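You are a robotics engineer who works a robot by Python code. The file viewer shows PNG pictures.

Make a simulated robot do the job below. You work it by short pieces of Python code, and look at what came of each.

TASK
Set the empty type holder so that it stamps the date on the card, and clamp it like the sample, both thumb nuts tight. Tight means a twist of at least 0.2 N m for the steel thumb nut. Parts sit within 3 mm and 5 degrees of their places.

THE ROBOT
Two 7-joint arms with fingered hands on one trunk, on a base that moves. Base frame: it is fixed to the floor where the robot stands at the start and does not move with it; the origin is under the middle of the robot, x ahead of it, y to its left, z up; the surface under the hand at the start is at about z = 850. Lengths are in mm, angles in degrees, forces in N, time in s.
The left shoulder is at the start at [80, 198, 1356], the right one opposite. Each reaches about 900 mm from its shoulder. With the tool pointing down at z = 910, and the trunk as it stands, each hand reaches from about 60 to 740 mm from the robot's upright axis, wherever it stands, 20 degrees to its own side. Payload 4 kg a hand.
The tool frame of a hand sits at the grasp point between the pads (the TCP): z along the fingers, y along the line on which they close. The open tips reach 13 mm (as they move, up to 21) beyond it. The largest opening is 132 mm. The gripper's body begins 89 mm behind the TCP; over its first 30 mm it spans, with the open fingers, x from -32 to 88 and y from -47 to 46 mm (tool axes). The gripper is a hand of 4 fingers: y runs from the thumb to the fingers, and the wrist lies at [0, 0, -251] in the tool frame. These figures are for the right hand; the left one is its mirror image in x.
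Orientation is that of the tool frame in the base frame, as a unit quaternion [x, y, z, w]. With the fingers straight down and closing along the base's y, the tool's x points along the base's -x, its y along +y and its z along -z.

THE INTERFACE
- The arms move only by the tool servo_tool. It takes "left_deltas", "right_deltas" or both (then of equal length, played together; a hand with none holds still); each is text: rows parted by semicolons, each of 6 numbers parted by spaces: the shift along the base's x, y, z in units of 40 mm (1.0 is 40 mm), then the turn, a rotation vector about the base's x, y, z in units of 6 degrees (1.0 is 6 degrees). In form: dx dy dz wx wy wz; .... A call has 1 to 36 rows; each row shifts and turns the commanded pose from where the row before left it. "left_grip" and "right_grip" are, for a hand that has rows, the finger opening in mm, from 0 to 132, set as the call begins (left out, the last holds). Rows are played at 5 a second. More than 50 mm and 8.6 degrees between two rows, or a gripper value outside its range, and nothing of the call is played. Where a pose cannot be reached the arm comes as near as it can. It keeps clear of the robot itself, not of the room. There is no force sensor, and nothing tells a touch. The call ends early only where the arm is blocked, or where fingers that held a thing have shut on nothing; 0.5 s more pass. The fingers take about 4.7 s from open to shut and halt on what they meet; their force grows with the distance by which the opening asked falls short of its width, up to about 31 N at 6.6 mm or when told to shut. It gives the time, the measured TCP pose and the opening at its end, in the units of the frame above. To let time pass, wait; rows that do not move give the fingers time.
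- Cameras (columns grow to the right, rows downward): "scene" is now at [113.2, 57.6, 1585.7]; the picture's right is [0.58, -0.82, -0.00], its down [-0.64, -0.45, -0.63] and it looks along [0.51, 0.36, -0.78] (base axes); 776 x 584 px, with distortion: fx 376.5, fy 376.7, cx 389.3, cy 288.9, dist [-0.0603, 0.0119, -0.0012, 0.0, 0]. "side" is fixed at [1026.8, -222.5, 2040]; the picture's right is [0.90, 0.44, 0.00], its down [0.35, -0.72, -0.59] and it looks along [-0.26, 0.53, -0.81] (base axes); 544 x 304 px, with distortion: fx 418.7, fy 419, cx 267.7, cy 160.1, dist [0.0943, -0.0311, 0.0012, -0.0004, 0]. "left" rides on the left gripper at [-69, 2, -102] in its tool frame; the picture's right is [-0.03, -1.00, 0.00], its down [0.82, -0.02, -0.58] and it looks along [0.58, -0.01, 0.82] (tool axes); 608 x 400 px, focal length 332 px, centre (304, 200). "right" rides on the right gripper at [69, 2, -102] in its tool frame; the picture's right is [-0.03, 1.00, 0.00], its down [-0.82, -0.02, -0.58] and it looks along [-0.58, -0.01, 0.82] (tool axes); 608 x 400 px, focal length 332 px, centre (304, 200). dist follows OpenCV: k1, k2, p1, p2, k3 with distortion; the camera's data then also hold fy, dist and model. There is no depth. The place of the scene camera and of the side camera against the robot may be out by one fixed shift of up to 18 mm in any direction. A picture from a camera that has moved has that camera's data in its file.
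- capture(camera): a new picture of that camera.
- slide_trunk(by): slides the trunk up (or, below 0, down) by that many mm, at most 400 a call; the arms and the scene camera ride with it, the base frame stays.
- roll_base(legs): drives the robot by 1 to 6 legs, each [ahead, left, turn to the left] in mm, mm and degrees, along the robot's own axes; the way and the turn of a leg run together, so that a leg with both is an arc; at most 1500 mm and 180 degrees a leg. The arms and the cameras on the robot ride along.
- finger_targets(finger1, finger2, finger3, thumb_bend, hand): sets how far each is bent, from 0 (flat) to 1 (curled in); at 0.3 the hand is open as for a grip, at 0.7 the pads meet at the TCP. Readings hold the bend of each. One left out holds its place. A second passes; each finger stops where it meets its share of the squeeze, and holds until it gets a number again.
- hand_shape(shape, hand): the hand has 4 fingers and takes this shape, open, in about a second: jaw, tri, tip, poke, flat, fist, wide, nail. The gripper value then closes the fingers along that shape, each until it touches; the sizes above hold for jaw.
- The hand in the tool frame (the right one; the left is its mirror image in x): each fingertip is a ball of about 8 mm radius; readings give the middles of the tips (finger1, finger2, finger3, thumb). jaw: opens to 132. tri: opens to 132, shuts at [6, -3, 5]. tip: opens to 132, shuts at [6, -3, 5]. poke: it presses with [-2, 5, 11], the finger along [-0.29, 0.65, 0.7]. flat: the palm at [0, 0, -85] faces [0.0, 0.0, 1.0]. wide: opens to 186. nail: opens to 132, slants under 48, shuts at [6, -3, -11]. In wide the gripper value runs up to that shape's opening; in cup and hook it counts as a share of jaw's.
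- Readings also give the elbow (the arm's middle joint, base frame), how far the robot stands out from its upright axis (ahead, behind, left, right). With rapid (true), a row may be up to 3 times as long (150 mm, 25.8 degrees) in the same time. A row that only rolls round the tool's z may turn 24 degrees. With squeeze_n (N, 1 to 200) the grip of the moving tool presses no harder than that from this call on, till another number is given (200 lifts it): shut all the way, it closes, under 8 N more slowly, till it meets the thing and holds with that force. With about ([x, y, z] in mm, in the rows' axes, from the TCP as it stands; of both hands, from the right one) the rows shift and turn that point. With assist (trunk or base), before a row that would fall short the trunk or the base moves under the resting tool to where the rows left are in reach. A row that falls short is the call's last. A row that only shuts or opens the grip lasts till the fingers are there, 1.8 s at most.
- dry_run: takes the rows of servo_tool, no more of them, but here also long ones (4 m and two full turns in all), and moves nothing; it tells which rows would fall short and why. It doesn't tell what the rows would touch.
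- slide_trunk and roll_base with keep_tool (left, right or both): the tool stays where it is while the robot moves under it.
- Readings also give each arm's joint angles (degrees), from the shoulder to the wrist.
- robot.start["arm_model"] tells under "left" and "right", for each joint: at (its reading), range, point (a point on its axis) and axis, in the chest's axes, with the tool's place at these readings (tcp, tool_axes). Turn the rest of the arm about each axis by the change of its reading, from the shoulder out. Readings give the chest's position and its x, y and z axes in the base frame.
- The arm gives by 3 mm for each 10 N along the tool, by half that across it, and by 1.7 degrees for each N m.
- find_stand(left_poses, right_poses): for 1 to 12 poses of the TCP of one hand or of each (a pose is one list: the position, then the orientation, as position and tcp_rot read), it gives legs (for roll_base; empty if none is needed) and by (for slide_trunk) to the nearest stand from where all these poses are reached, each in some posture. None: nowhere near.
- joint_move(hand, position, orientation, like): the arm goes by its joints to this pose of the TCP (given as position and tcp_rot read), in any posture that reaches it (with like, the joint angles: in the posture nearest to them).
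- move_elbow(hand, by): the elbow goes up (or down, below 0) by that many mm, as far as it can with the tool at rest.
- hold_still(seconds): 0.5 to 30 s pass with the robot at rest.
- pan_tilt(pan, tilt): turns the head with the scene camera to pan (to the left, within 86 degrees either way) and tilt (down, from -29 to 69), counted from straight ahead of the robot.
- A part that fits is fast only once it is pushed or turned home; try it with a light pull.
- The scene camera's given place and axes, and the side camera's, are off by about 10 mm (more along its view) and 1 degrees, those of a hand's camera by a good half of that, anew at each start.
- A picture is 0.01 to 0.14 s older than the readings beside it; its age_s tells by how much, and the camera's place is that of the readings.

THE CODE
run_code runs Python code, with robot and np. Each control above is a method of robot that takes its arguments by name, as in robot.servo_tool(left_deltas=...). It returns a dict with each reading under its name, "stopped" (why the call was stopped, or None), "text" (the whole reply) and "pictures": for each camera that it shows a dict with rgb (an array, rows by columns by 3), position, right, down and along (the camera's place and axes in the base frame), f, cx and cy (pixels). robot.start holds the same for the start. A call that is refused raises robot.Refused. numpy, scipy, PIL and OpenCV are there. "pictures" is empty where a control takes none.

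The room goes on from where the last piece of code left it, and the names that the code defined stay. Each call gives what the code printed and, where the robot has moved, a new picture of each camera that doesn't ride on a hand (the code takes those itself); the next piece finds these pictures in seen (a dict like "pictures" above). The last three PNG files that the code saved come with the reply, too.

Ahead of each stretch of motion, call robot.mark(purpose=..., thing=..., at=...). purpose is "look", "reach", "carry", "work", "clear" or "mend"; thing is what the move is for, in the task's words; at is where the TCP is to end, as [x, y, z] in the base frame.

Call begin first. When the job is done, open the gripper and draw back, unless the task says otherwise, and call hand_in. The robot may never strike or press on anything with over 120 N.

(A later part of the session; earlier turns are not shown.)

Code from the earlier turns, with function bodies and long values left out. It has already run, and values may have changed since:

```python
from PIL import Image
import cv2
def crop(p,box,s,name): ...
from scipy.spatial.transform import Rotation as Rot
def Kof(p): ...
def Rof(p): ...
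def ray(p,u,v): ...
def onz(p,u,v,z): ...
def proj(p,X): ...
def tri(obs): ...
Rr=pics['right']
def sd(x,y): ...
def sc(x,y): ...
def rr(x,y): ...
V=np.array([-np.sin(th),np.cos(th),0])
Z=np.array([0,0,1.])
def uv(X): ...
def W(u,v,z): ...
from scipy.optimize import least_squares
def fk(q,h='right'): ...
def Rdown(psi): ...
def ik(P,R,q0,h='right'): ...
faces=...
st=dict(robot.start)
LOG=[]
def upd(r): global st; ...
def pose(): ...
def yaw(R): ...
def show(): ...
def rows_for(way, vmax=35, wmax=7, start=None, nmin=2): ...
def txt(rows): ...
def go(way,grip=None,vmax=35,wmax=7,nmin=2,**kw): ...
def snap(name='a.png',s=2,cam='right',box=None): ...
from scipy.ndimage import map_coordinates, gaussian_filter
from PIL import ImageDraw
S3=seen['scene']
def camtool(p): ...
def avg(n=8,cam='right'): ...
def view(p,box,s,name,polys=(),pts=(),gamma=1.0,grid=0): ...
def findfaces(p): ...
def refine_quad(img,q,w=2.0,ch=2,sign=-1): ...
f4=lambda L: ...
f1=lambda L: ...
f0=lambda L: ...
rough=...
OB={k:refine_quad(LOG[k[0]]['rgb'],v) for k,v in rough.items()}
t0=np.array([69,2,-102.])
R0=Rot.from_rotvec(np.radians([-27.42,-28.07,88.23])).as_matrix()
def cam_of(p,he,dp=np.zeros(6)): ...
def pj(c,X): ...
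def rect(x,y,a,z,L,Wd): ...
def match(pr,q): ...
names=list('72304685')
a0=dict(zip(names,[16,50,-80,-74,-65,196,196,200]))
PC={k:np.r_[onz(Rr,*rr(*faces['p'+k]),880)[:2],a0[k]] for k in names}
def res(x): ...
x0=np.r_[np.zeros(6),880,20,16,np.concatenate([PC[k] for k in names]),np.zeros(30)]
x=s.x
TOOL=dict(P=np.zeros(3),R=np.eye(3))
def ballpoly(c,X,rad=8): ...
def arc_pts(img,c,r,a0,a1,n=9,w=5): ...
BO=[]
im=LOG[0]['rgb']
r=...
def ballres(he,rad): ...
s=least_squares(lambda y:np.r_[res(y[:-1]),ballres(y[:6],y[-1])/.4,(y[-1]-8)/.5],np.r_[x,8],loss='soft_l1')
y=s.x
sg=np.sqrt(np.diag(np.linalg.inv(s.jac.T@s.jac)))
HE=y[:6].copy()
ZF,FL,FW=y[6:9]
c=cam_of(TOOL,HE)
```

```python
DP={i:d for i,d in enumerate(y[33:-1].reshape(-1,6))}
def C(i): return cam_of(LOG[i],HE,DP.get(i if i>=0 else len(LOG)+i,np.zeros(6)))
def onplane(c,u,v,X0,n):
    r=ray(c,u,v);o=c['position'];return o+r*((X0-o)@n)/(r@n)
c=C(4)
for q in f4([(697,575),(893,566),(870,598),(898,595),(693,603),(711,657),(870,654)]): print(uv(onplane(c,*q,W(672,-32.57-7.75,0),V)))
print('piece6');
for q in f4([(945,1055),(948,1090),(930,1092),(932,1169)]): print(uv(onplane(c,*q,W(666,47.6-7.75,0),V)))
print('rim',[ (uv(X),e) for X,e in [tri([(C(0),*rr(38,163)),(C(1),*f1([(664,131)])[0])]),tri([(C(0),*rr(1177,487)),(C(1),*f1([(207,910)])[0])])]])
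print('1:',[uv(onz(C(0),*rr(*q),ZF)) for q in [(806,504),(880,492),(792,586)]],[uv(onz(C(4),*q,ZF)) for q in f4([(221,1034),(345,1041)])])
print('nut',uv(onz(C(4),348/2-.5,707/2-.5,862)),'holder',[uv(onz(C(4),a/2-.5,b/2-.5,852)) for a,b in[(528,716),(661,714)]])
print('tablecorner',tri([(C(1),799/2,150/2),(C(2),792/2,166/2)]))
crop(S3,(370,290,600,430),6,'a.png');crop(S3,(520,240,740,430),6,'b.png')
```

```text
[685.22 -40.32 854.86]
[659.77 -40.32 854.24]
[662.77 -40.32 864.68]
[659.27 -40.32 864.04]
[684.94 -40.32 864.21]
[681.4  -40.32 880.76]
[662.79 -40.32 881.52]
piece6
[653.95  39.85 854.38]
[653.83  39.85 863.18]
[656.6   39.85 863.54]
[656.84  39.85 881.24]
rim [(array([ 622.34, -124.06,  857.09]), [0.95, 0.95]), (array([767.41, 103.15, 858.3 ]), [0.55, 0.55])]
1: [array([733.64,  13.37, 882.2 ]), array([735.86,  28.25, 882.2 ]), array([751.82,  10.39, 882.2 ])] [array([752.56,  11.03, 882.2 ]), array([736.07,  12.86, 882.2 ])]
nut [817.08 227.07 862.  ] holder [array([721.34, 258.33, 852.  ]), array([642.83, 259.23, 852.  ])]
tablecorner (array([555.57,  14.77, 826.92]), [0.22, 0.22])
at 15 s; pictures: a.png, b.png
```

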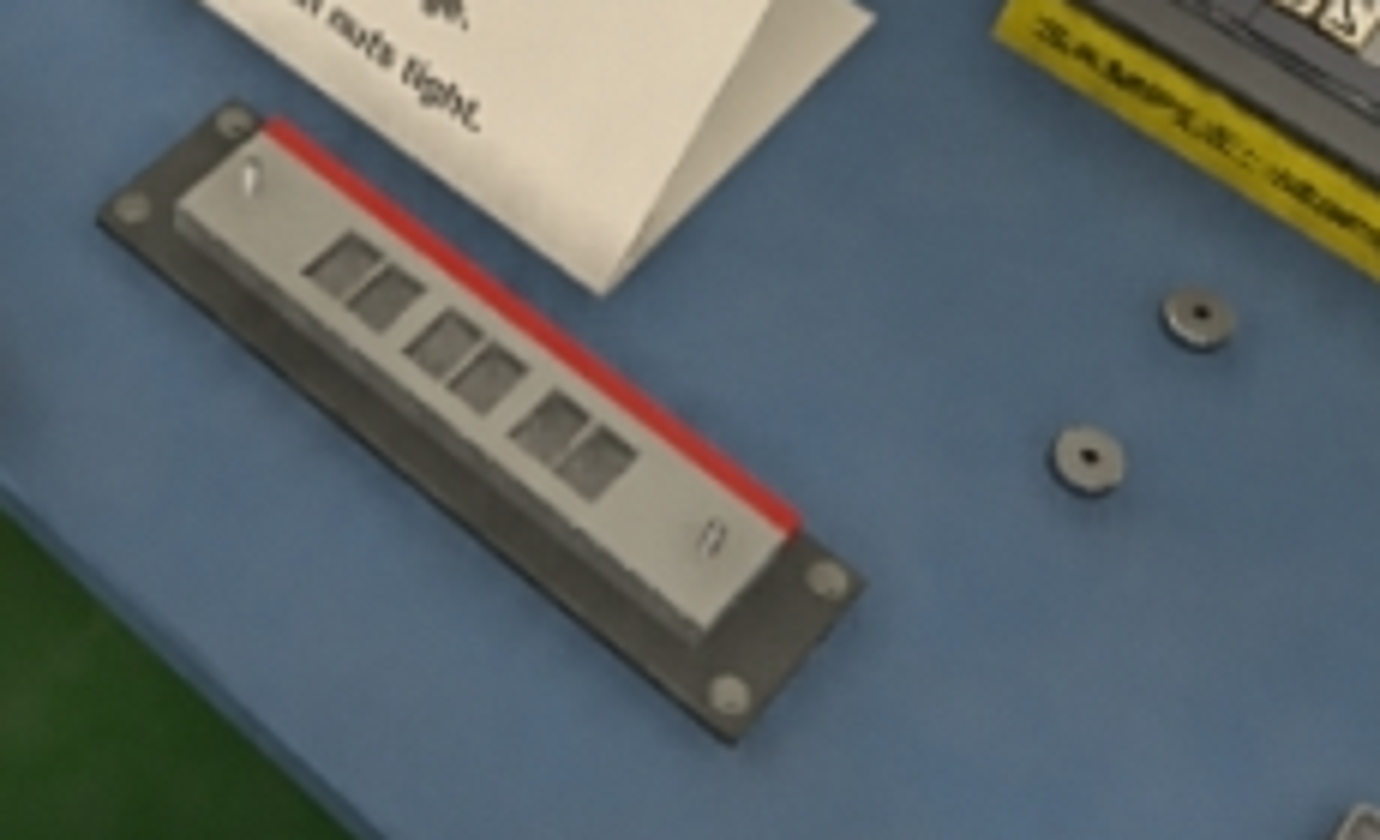

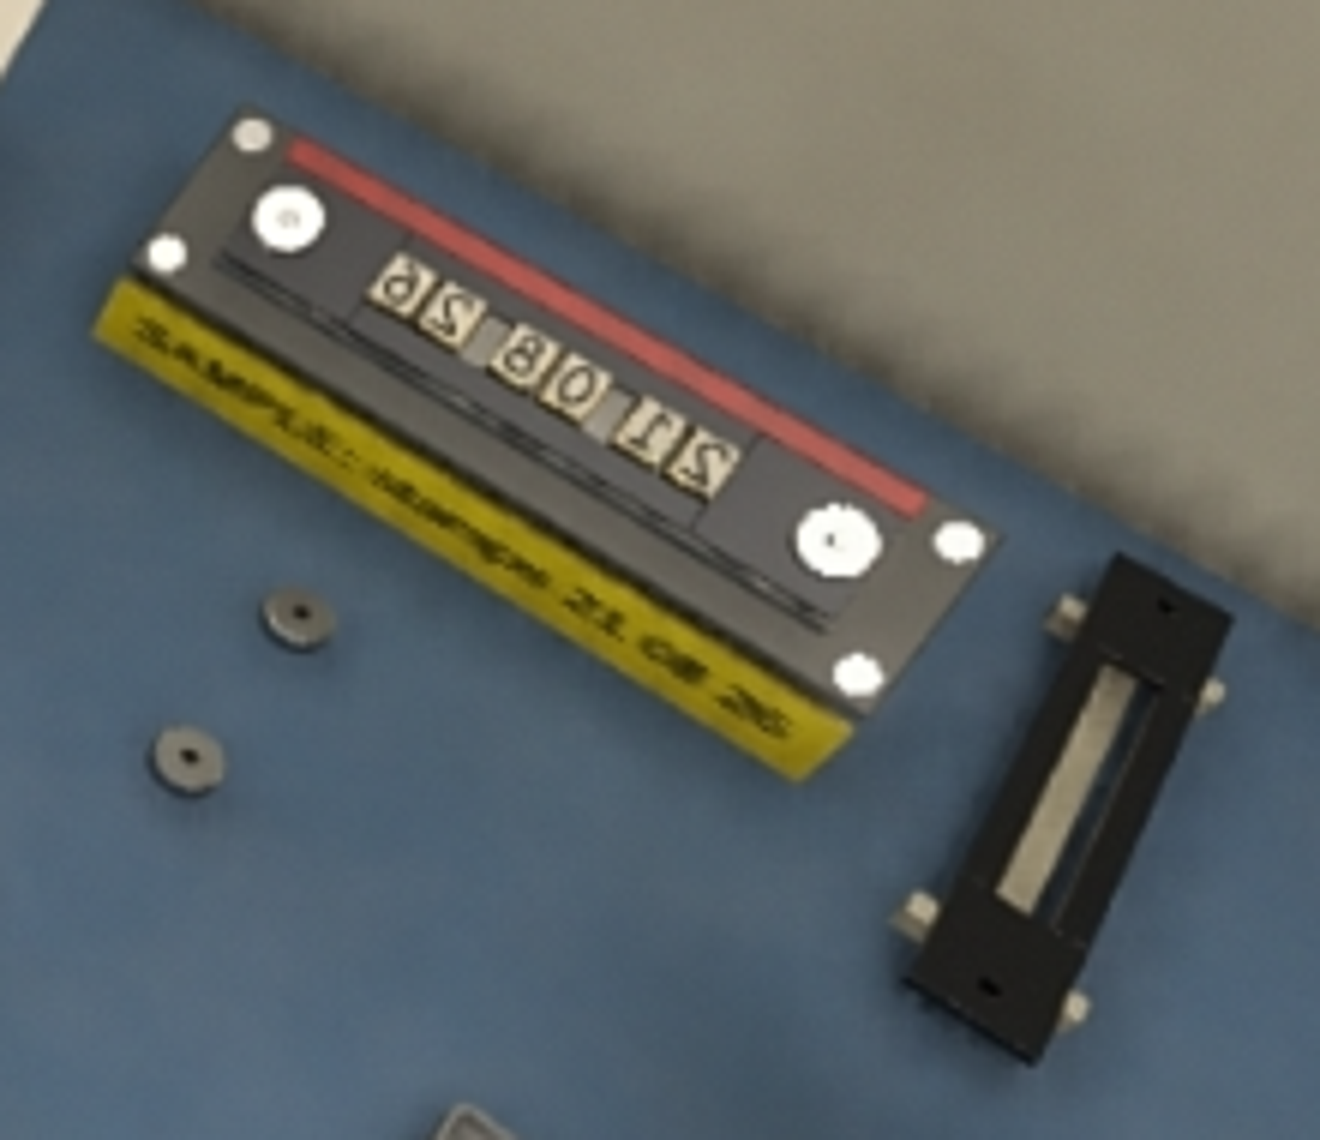

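```python
PC['1']=np.r_[W(744,19.5,0)[:2],188.]
def clear(k,off,ys,others):
    x,y_,a=PC[k];R=Rdown(a-90);out=[]
    for yy in ys:
        p=np.array([x,y_,0])+R@np.array([off,yy,0]);m=99
        for o in others:
            if o==k: continue
            d=Rot.from_euler('z',-PC[o][2],degrees=True).apply(p-np.r_[PC[o][:2],0])[:2]
            m=min(m,np.linalg.norm(np.maximum(np.abs(d)-[9.5,8],0))-8)
        out.append(m)
    return np.array(out)
left=set(PC)
for k in '723041':
    ys=np.array([-45,-38,-30,-26,-23,23,26,30,38,45])
    print(k,'used',clear(k,0,[-26,-23,23,26],left).round(),'idle far',clear(k,-36,ys,left).round(),'idle near',clear(k,36,ys,left).round());left.discard(k)
def locate(i,guess,z=None,w=4,name=None):
    c=C(i);z0=ZF if z is None else z
    pr=pj(c,rect(*guess,z0,FL,FW));q=refine_quad(LOG[i]['rgb'],pr,w=w)
    s1=least_squares(lambda p:(pj(c,rect(*p,z0,FL,FW))-q).ravel(),guess)
    s2=least_squares(lambda p:(pj(c,rect(*p,FL,FW))-q).ravel(),np.r_[guess,z0])
    print('loc',s1.x,'d',s1.x-guess,'rms %.2f'%np.sqrt((s1.fun**2).mean()),'free z',s2.x)
    if name:
        m=q.mean(0).astype(int);view(LOG[i],(m[0]-130,max(0,m[1]-90),m[0]+130,max(0,m[1]-90)+200),4,name,polys=[q],gamma=.7)
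    return s1.x,q
PIN=np.array([18,0,5.])
def tcp_for(pt,R,pin=PIN): return np.array(pt,float)-R@pin
R=Rdown(PC['7'][2]-90);T=tcp_for([*PC['7'][:2],ZF-6+24],R)
robot.mark(purpose='reach',thing='type 7',at=(T-24*Z).tolist())
go([(T,R)],grip=36,vmax=25)
snap();g,q=locate(-1,PC['7'],name='b.png')
```

```text
7 used [ 8.  9. 25. 26.] idle far [ 6. 10. 11.  7.  4. 11. 14. 17. 25. 32.] idle near [-7. -7. -7. -4. -2. -0.  3.  7. 15. 22.]
2 used [ 1.  3. 13. 11.] idle far [ 6.  1. -4. -2. -0.  1.  1.  2.  6.  9.] idle near [37. 36. 35. 36. 36.  9.  6.  3. -3. -6.]
3 used [13. 13. 43. 46.] idle far [-2. -8. -8. -8. -8. 38. 41. 45. 53. 60.] idle near [-8. -8. -0. -3. -3. 24. 27. 31. 39. 46.]
0 used [-4. -3. 37. 39.] idle far [ 5.  4.  5.  5.  6. 39. 36. 32. 24. 17.] idle near [14.  7. -1. -5. -8. 21. 24. 24. 16.  9.]
4 used [43. 40. -6. -8.] idle far [32. 26. 21. 18. 17. 23. 22. 22. 21. 21.] idle near [23. 30. 38. 42. 45. 15. 15. 15. 16. 17.]
1 used [38. 41. 86. 89.] idle far [45. 49. 54. 56. 57. 63. 64. 66. 69. 73.] idle near [22. 29. 36. 40. 43. 88. 91. 95. 99. 99.]
t 16.1 P [649.6 174.2 904. ] uv [672.43 -12.78 904.  ] psi 285.69 tilt [-0.23 -0.11] w 37.0 q [1.8, -28.9, 71.9, 63.2, 129.4, 135.4, -42.6]
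  tips [[18.0, 25.8, 4.8], [-18.2, 25.8, 4.7], [-18.7, -26.2, 4.6], [18.1, -26.2, 4.9]] bend [0.59, 0.59, 0.59, 0.59]
pic 5 right
loc [654.99 156.63  16.25] d [0.26 1.55 0.77] rms 0.75 free z [655.02 156.46  16.25 882.67]
at 16 s; pictures: scene, side, a.png, b.png
```

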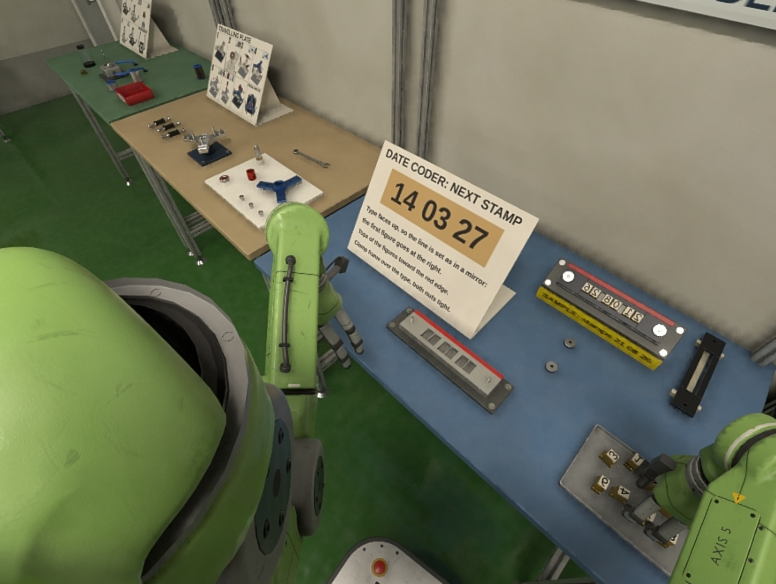

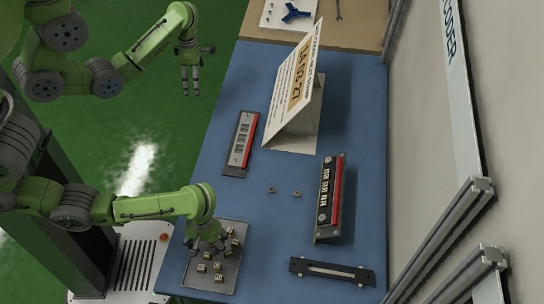

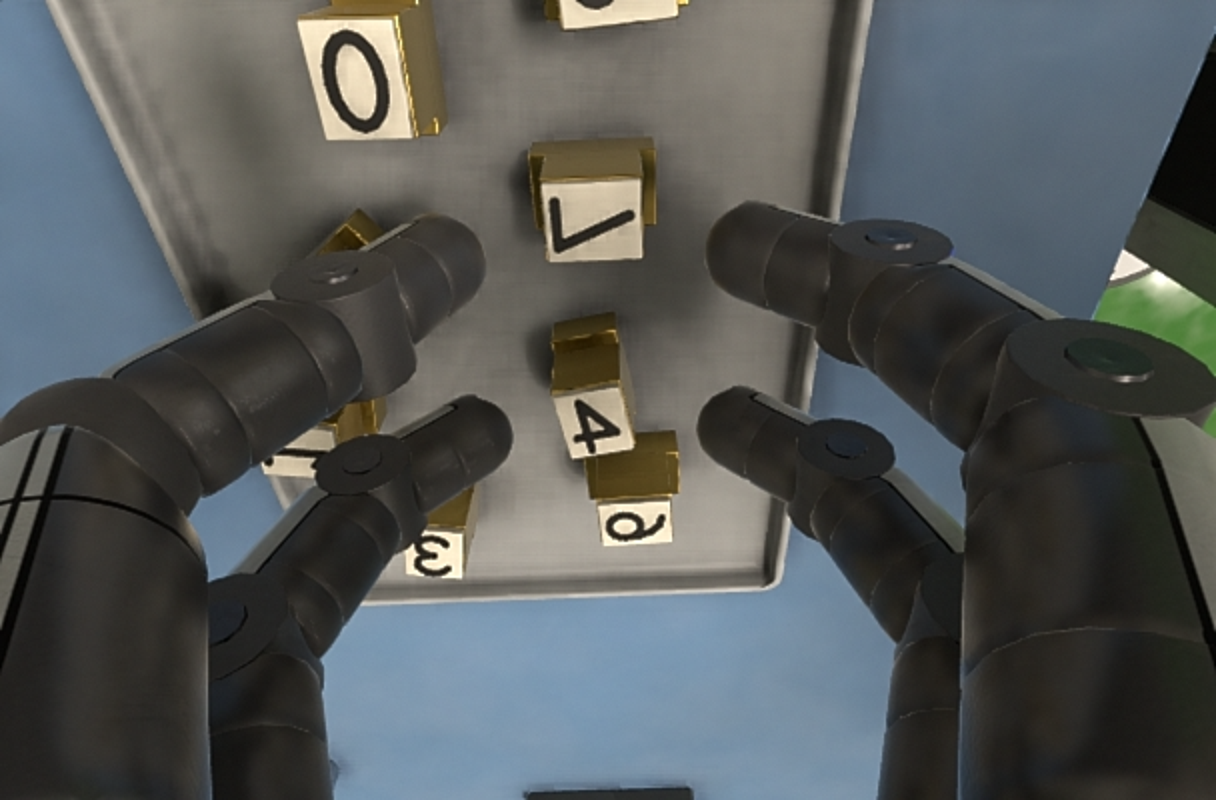

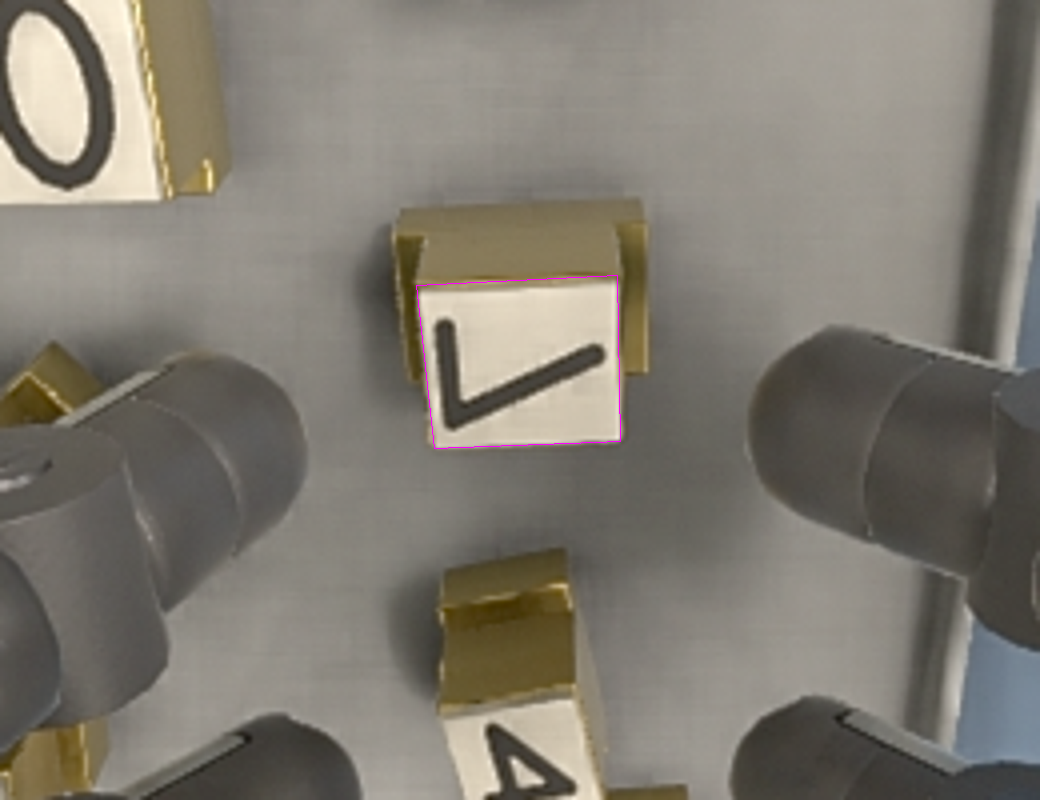

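```python
R=Rdown(g[2]-90-.2);T=tcp_for([*g[:2],ZF-6],R)
go([(T,R)],vmax=10)
snap('b.png')
r=upd(robot.finger_targets(finger1=.7,thumb_bend=.7,hand='right'));show()
snap()
```

```text
t 17.8 P [651.8 171.9 880.7] uv [673.91 -15.6  880.7 ] psi 285.69 tilt [0.32 0.04] w 37.0 q [2.0, -27.7, 67.1, 64.6, 132.8, 130.3, -39.3]
  tips [[18.0, 25.8, 4.8], [-18.2, 25.8, 4.7], [-18.7, -26.2, 4.6], [18.1, -26.2, 4.9]] bend [0.59, 0.59, 0.59, 0.59]
pic 6 right
t 19.1 P [651.9 174.9 883.6] uv [674.83 -12.74 883.6 ] psi 285.69 tilt [ 0.5  -0.09] w 14.7 q [1.8, -27.5, 67.3, 64.3, 132.5, 130.5, -39.3]
  tips [[18.6, 22.5, 8.7], [-18.2, 25.8, 4.7], [-18.7, -26.2, 4.6], [18.0, -6.1, 5.2]] bend [0.6, 0.59, 0.59, 0.7]
pic 7 right
at 19 s; pictures: scene, side, b.png, a.png
```

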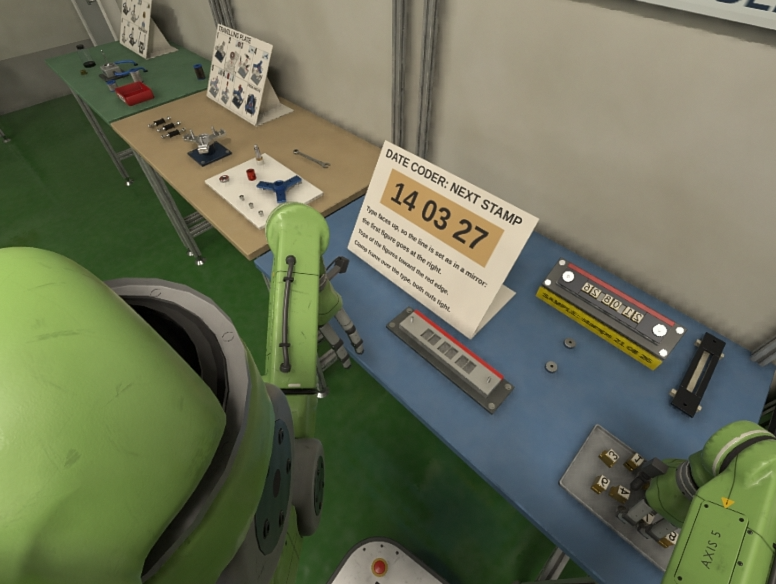

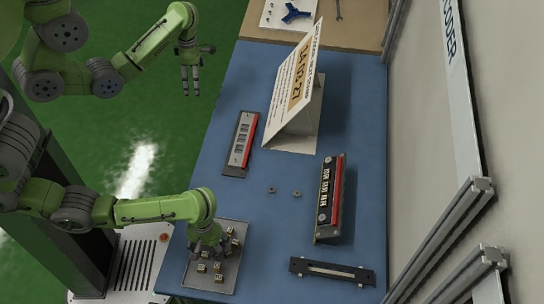

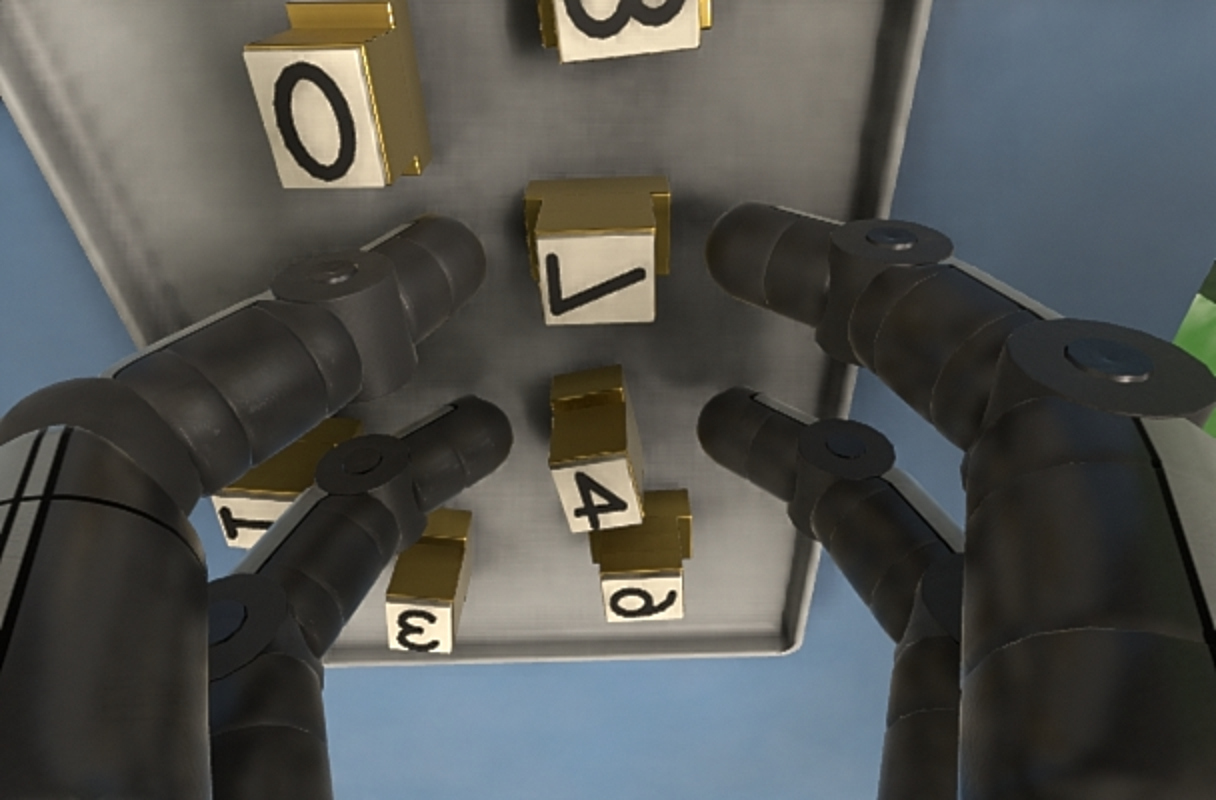

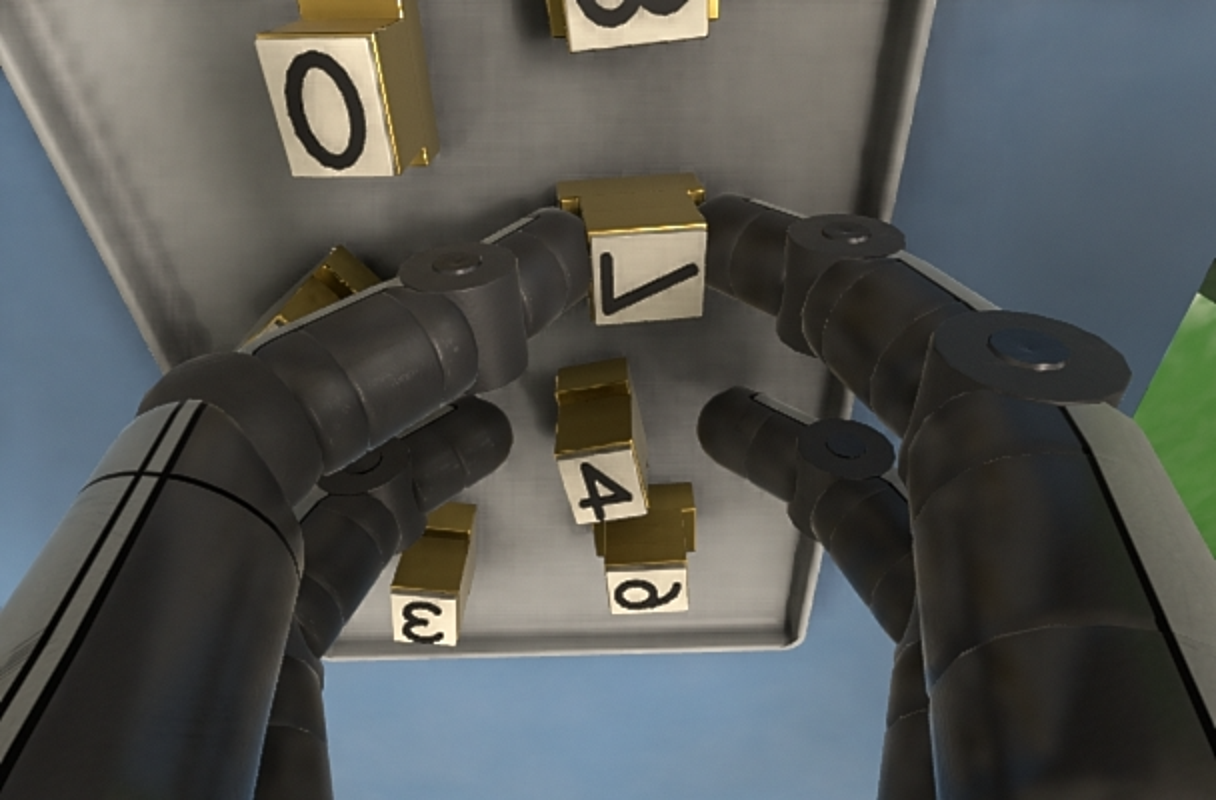

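```python
locate(6,g,name='b.png')
for i in (6,7):
    for k in '046': print(i,k,end=' ');locate(i,PC[k],w=6)
view(LOG[7],(230,60,410,190),7,'a.png',gamma=.7,polys=[ballpoly(cam_of(TOOL,HE),t) for t in LOG[7]['tips']])
view(LOG[6],(210,60,390,190),7,'b.png',gamma=.7,polys=[ballpoly(cam_of(TOOL,HE),t) for t in LOG[6]['tips']])
print(r['text'])
```

```text
loc [655.94 155.42  15.85] d [ 0.95 -1.21 -0.4 ] rms 0.47 free z [655.79 156.18  15.85 880.52]
6 0 loc [698.52 140.84 -77.21] d [ 0.92  0.2  -1.81] rms 1.64 free z [697.9  140.32 -77.25 883.96]
6 4 loc [645.23 201.52 -64.27] d [1.27 0.28 0.13] rms 0.52 free z [644.76 203.73 -64.24 879.81]
6 6 loc [627.89 230.53 198.18] d [1.26 0.12 0.05] rms 0.65 free z [626.49 235.12 198.16 878.46]
7 0 loc [698.59 141.13 -72.48] d [1.   0.49 2.92] rms 4.35 free z [698.1  140.76 -72.51 883.65]
7 4 loc [644.35 204.49 -65.09] d [ 0.39  3.25 -0.69] rms 0.30 free z [644.08 205.74 -65.08 880.81]
7 6 loc [627.24 232.53 192.87] d [ 0.61  2.13 -5.25] rms 3.20 free z [624.77 240.42 192.9  875.51]
clock: 19.1
left_position: [305.9, 680.2, 987.7]
left_tcp_rot: [-0.221, 0.975, 0.0, -0.001]
left_gripper_width: 132.0
left_shape: jaw
left_bend: [0.3, 0.3, 0.3, 0.3]
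left_fingertips: [[-17.7, 74.6, 4.9], [17.7, 74.3, 5.2], [17.8, -73.6, 4.8], [-17.6, -74.5, 5.2]]
left_joint angles: [36.3, -39.6, 89.2, 66.0, 66.5, -155.6, 120.2]
left_elbow: [168.3, 422.0, 1143.0]
right_position: [651.9, 174.9, 883.6]
right_tcp_rot: [0.797, -0.604, 0.004, -0.002]
right_gripper_width: 14.7
right_shape: fingers
right_bend: [0.6, 0.59, 0.59, 0.7]
right_fingertips: [[18.6, 22.5, 8.7], [-18.2, 25.8, 4.7], [-18.7, -26.2, 4.6], [18.0, -6.1, 5.2]]
right_joint angles: [1.8, -27.5, 67.3, 64.3, 132.5, 130.5, -39.3]
right_elbow: [373.3, 49.7, 1091.7]
trunk travel left (down, up): [-760.0, 80.0]
robot x, y, heading: [161.3, 172.7, 25.5]
stands out: [512.0, 275.0, 480.0, 304.0]
chest position: [161.2, 172.6, 1349.2]
chest axes: [[0.9021, 0.4316, -0.0013], [-0.4316, 0.9021, -0.0004], [0.001, 0.0009, 1.0]]
head pan, tilt: [35.2, 50.9]
at 19 s; pictures: a.png, b.png
```

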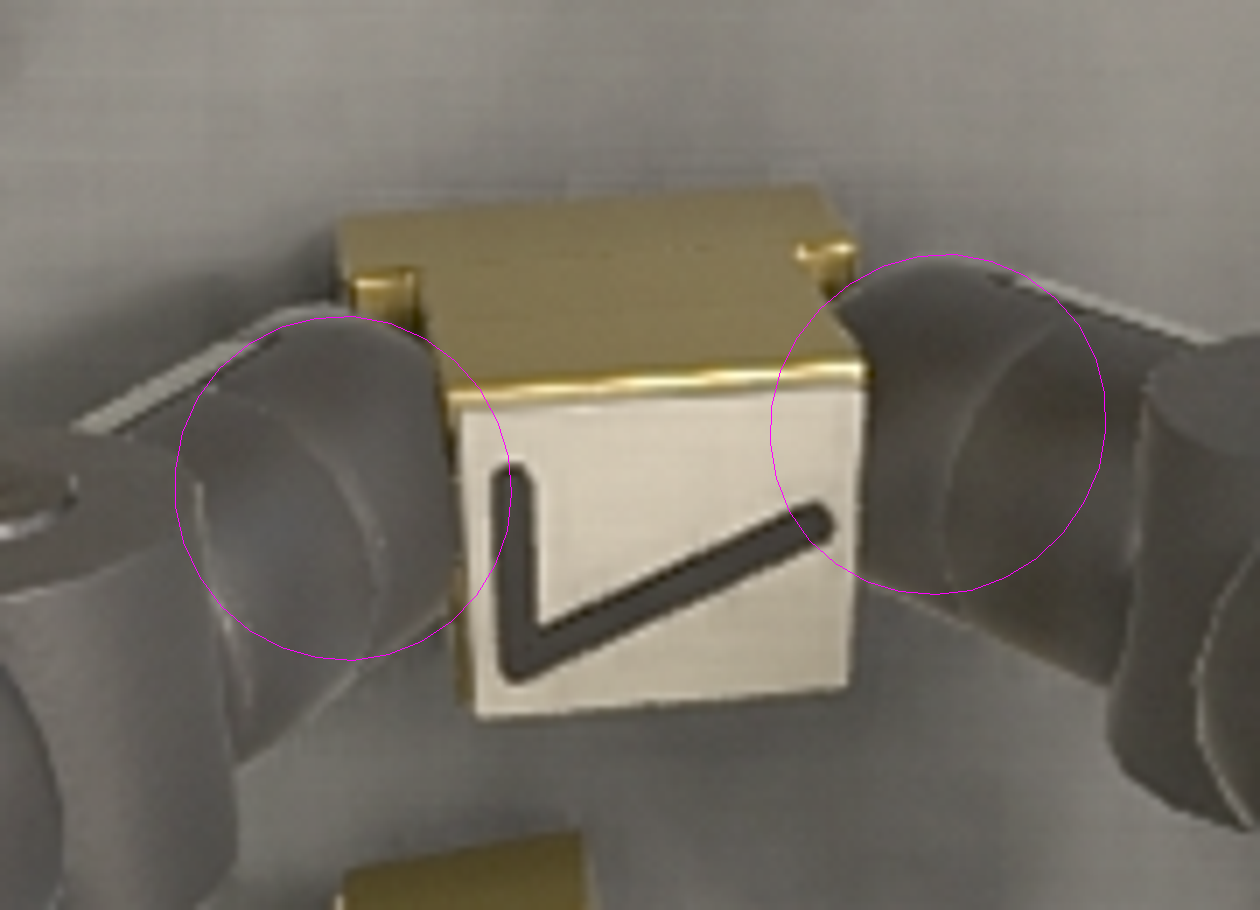

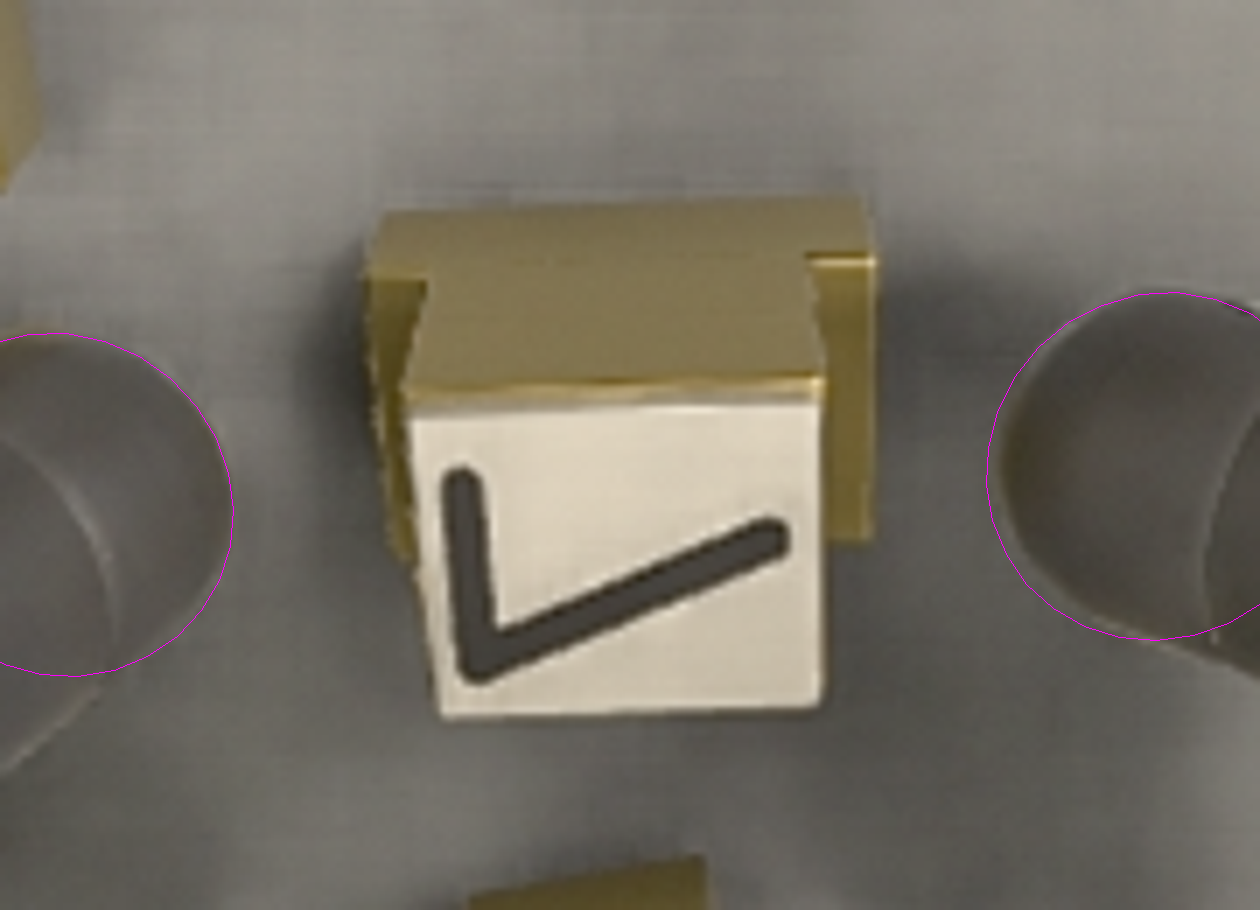

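```python
robot.mark(purpose='mend',thing='type 7',at=T.tolist())
r=upd(robot.finger_targets(finger1=.65,thumb_bend=.65,hand='right'));show()
snap()
view(LOG[-1],(210,60,390,190),7,'b.png',gamma=.7,polys=[ballpoly(cam_of(TOOL,HE),t) for t in LOG[-1]['tips']])
```

```text
t 20.3 P [651.5 173.5 881.5] uv [674.06 -13.98 881.5 ] psi 285.69 tilt [ 0.25 -0.05] w 18.3 q [1.8, -27.6, 67.0, 64.5, 132.8, 130.2, -39.1]
  tips [[18.3, 17.4, 6.7], [-18.2, 25.8, 4.7], [-18.7, -26.2, 4.6], [18.0, -15.6, 4.7]] bend [0.64, 0.59, 0.59, 0.65]
pic 8 right
at 20 s; pictures: scene, side, a.png, b.png
```

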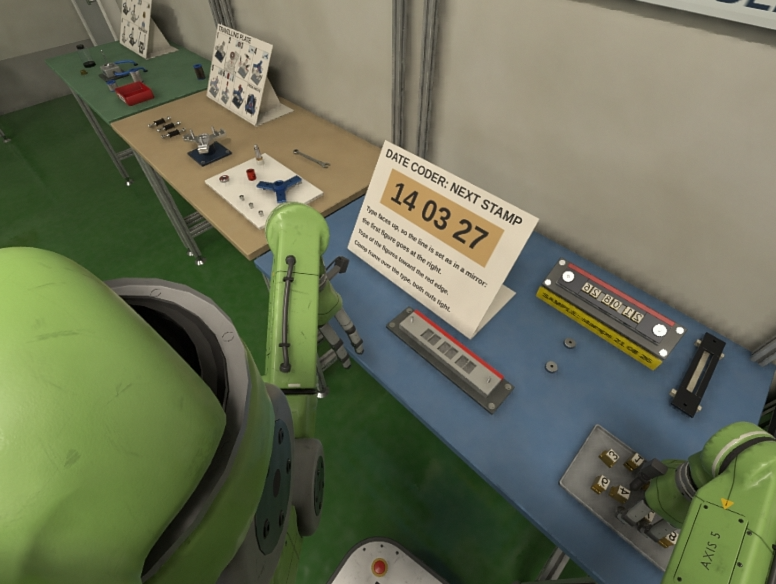

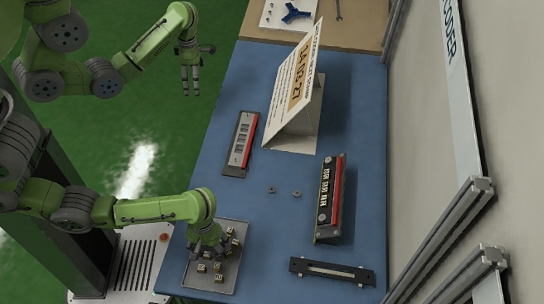

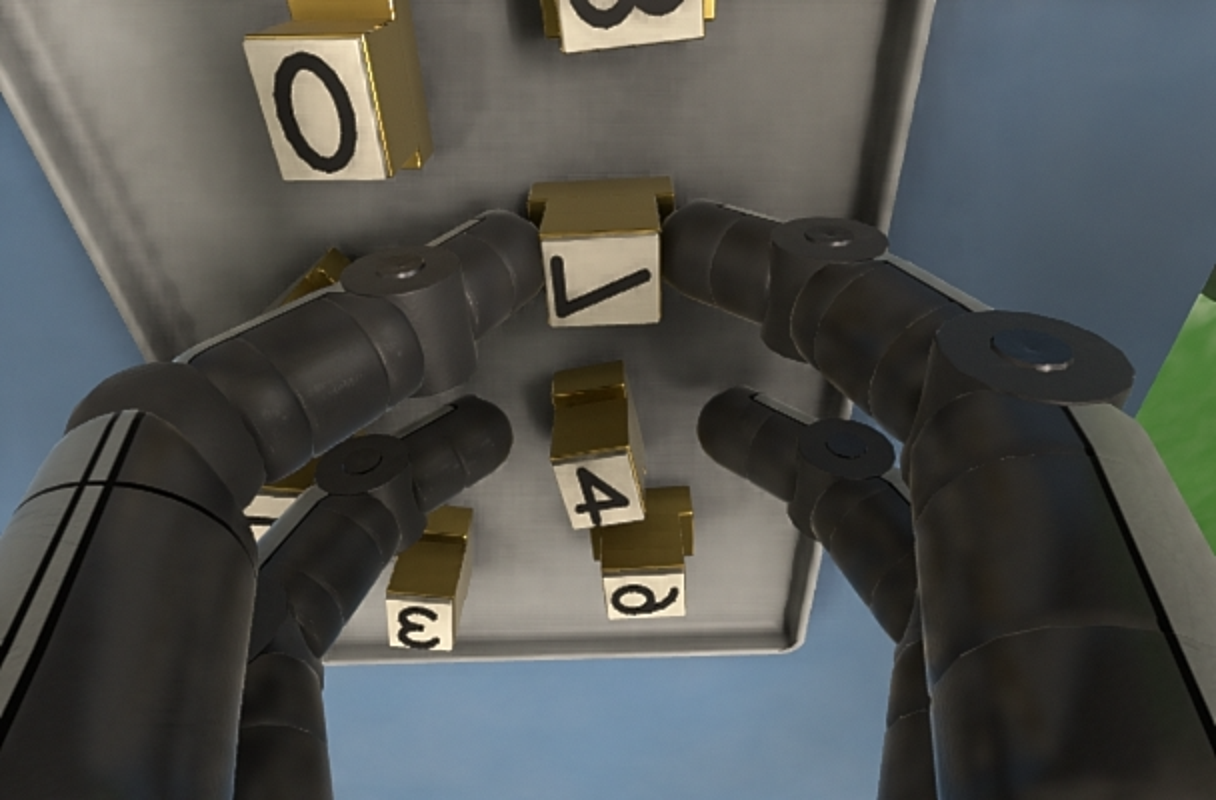

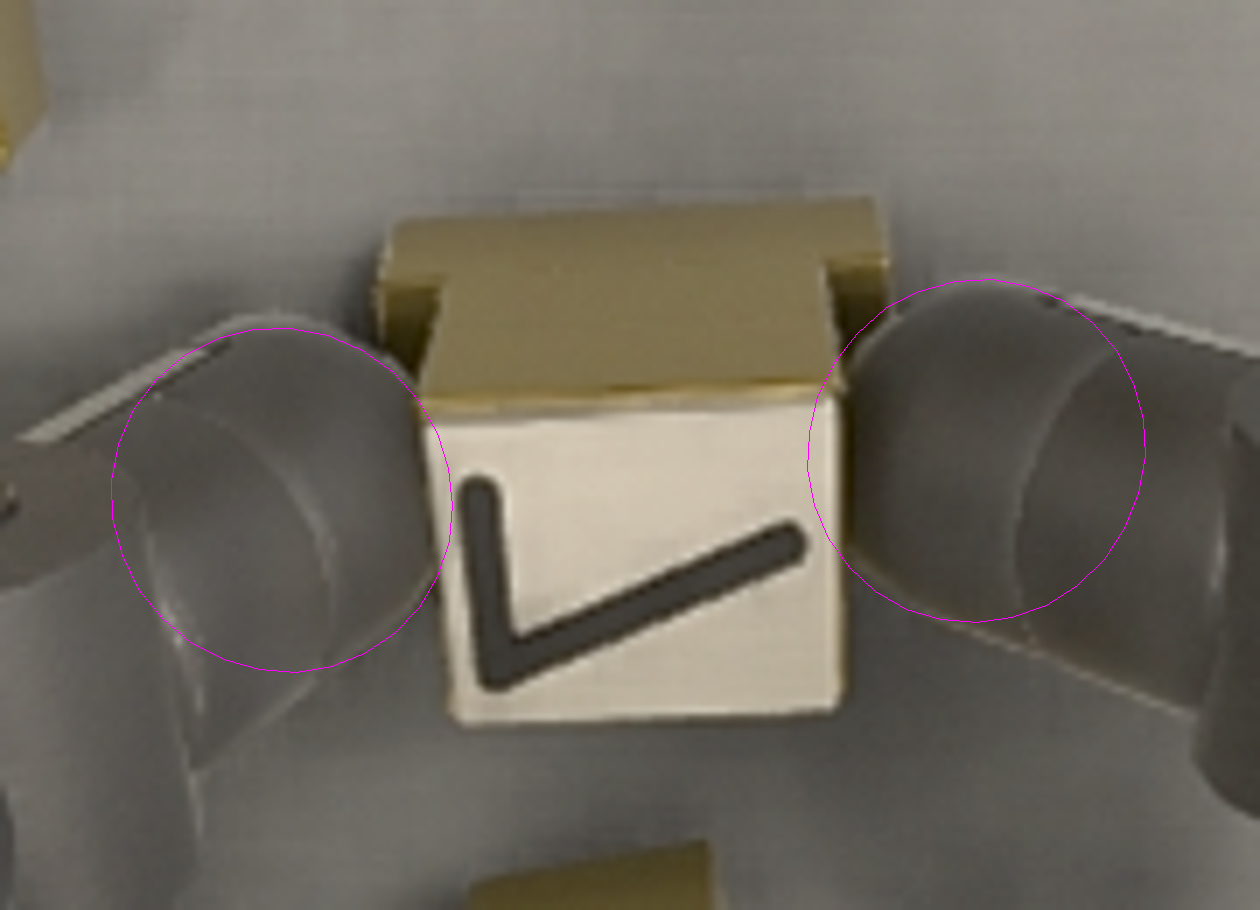

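```python
def virt(P,R,stand):
    x,y_,h=st['robot x, y, heading'];Rz=Rot.from_euler('z',h-stand[2],degrees=True).as_matrix()
    return Rz@(P-np.array([stand[0],stand[1],0]))+np.array([x,y_,0]),Rz@R
for stand in [(223,345,46),(215,330,40)]:
    for k in '23041':
        psi=PC[k][2]-90 if k!='4' else PC[k][2]+180
        R=Rdown(psi);P=tcp_for([*PC[k][:2],ZF-6],R)
        rows=rows_for([virt(P+70*Z,R,stand),virt(P,R,stand)],vmax=45,wmax=8)
        print(stand,k,len(rows),robot.dry_run(right_deltas=txt(rows))['text'][:250].split('right fingertips')[0])
```

```text
(223, 345, 46) 2 10 right hand would fall short: row 7 (row 7: the arm would meet the robot's body; short by 44.0 mm and 2.0 degrees; another posture of the arm reaches the last pose; with assist the robot looks for a place from which the rows are in reach)
right finger
(223, 345, 46) 3 18 right hand would fall short: row 14, 15, 16 (row 14: the arm would meet the robot's body; short by 13.0 mm and 6.0 degrees; another posture of the arm reaches the last pose; with assist the robot looks for a place from which the rows are in reach)
ri
(223, 345, 46) 0 17 every row is in reach

(223, 345, 46) 4 24 right hand would fall short: row 12, 13, 14, 15, 16, 17, 18, 19, 20, 21, 22 (row 12: the arm would meet the robot's body; short by 5.0 mm and 2.0 degrees; another posture of the arm reaches the last pose; with assist the robot looks for a place from 
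(223, 345, 46) 1 22 right hand would fall short: row 12, 13, 14, 15, 16, 17, 18, 19, 20 (row 12: the arm would meet the robot's body; short by 4.0 mm and 2.0 degrees; another posture of the arm reaches the last pose; with assist the robot looks for a place from which th
(215, 330, 40) 2 9 every row is in reach

(215, 330, 40) 3 17 every row is in reach

(215, 330, 40) 0 16 every row is in reach

(215, 330, 40) 4 25 right hand would fall short: row 13, 14, 15, 16, 17, 18, 19, 20, 21, 22, 23 (row 13: the arm would meet the robot's body; short by 4.0 mm and 2.0 degrees; another posture of the arm reaches the last pose; with assist the robot looks for a place from 
(215, 330, 40) 1 23 right hand would fall short: row 14, 15, 16, 17, 18, 19, 20, 21 (row 14: the arm would meet the robot's body; short by 9.0 mm and 6.0 degrees; another posture of the arm reaches the last pose; with assist the robot looks for a place from which the ro
at 20 s; pictures: scene, side
```

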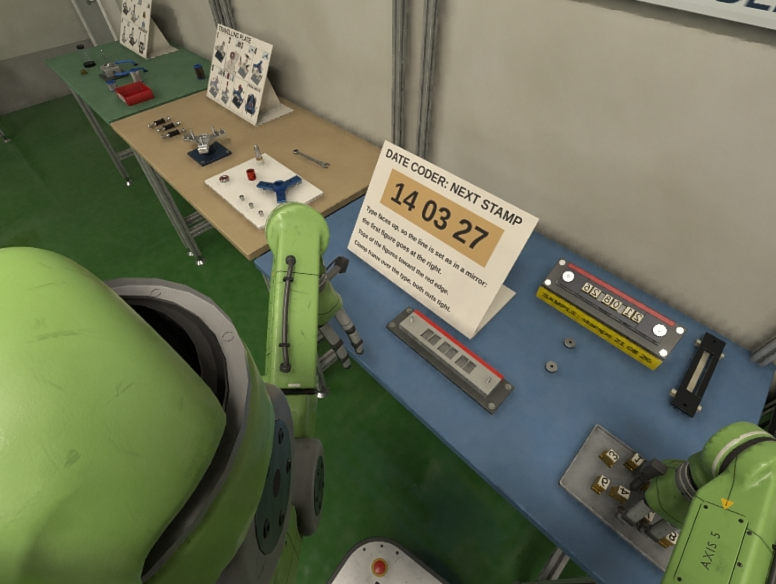

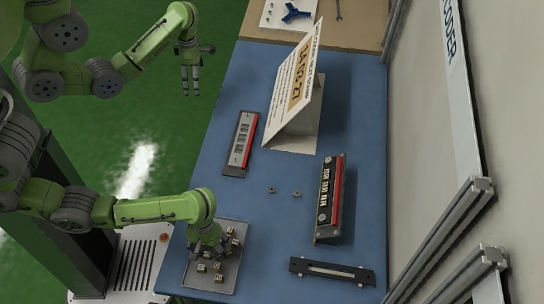

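```python
for su,sv,h in [(250,270,36),(270,290,32),(240,260,36)]:
    stand=(*W(su,sv,0)[:2],h);print('==',su,sv,h,stand)
    tg=[]
    for k in '23041':
        psi=PC[k][2]-90 if k!='4' else PC[k][2]+180
        R=Rdown(psi);tg.append((k,tcp_for([*PC[k][:2],ZF-6],R),R))
    tg+=[('hL',W(682,485,890),Rdown(286)),('hR',W(682,360,890),Rdown(286)),('h4',W(664,370,890),Rdown(196)),('sL',W(682,530,890),Rdown(286))]
    for k,P,R in tg:
        rows=rows_for([virt(P+45*Z,R,stand),virt(P,R,stand)],vmax=45,wmax=8)
        print(k,len(rows),robot.dry_run(right_deltas=txt(rows))['text'][:170].split('\n')[0])
```

```text
== 250 270 36 (np.float64(165.31983214775653), np.float64(328.7390349481448), 36)
2 8 every row is in reach
3 16 every row is in reach
0 15 every row is in reach
4 25 right hand would fall short: row 15, 16, 17, 18, 19, 20, 21, 22, 23 (row 15: the arm would meet the robot's body; short by 9.0 mm and 7.0 degrees; another posture of the 
1 23 right hand would fall short: row 16, 17, 18, 19, 20, 21, 22 (row 16: joint 3, 7 at its end (1 is at the shoulder); short by 10.0 mm and 7.0 degrees; another posture of th
hL 9 every row is in reach
hR 6 every row is in reach
h4 15 every row is in reach
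sL 10 every row is in reach
== 270 290 32 (np.float64(178.98912216486082), np.float64(353.5009110973443), 32)
2 7 every row is in reach
3 16 every row is in reach
0 15 every row is in reach
4 25 every row is in reach
1 23 right hand would fall short: row 16, 17, 18, 19, 20, 21, 22 (row 16: joint 7 at its end (1 is at the shoulder); short by 11.0 mm and 8.0 degrees; another posture of the a
hL 9 every row is in reach
hR 6 every row is in reach
h4 15 every row is in reach
sL 10 every row is in reach
== 240 260 36 (np.float64(158.48518713920436), np.float64(316.35809687354515), 36)
2 7 every row is in reach
3 16 every row is in reach
0 15 every row is in reach
4 25 right hand would fall short: row 15, 16, 17, 18, 19, 20, 21, 22, 23 (row 15: the arm would meet the robot's body; short by 7.0 mm and 6.0 degrees; another posture of the 
1 23 right hand would fall short: row 16, 17, 18, 19, 20, 21 (row 16: joint 3, 7 at its end (1 is at the shoulder); short by 8.0 mm and 5.0 degrees; another posture of the arm
hL 9 every row is in reach
hR 6 every row is in reach
h4 15 every row is in reach
sL 10 every row is in reach
at 20 s; pictures: scene, side
```

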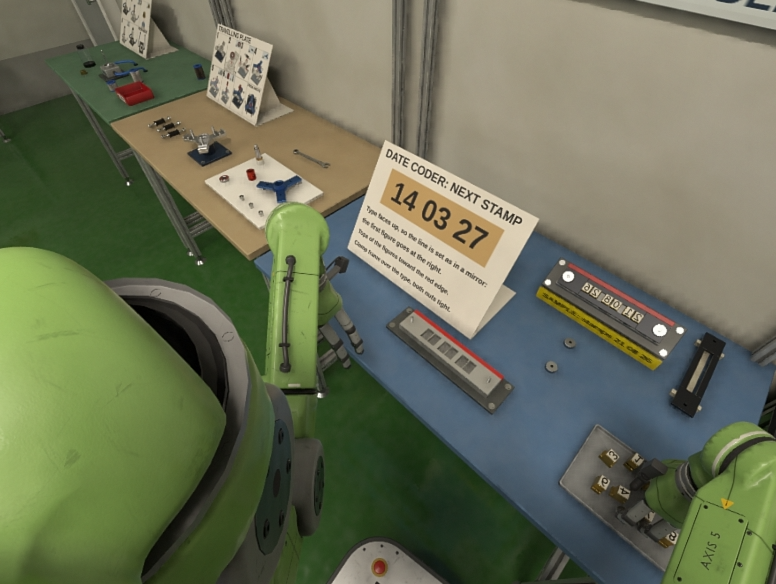

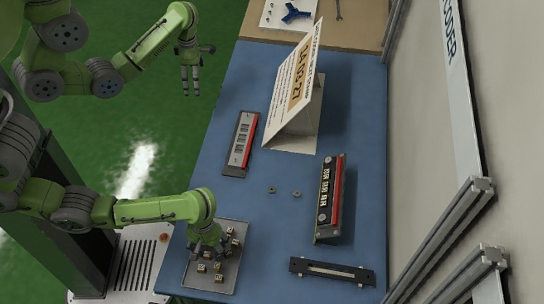

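```python
robot.mark(purpose='carry',thing='type 7',at=W(682,485,890).tolist())
P,R=pose();go([(P+65*Z,Rdown(286))],vmax=18)
snap('b.png')
x,y_,h=st['robot x, y, heading'];dh=32-h
d=Rot.from_euler('z',-(h+dh/2),degrees=True).apply([179-x,353.5-y_,0])/np.sinc(dh/360)
if st['right_gripper_width']>17.5:
    r=upd(robot.roll_base(legs=[[float(d[0]),float(d[1]),float(dh)]]));print(r['text'][-330:]);show()
    snap()
```

```text
t 21.7 P [650.3 173.5 946.3] uv [672.91 -13.64 946.3 ] psi 286.26 tilt [-0.05  0.32] w 14.3 q [2.1, -31.2, 80.4, 61.6, 123.7, 143.5, -49.2]
  tips [[17.9, 14.3, 2.8], [-18.2, 25.8, 4.7], [-18.7, -26.2, 4.6], [17.2, -16.4, 5.3]] bend [0.68, 0.59, 0.59, 0.65]
pic 9 right
at 22 s; pictures: scene, side, b.png
```

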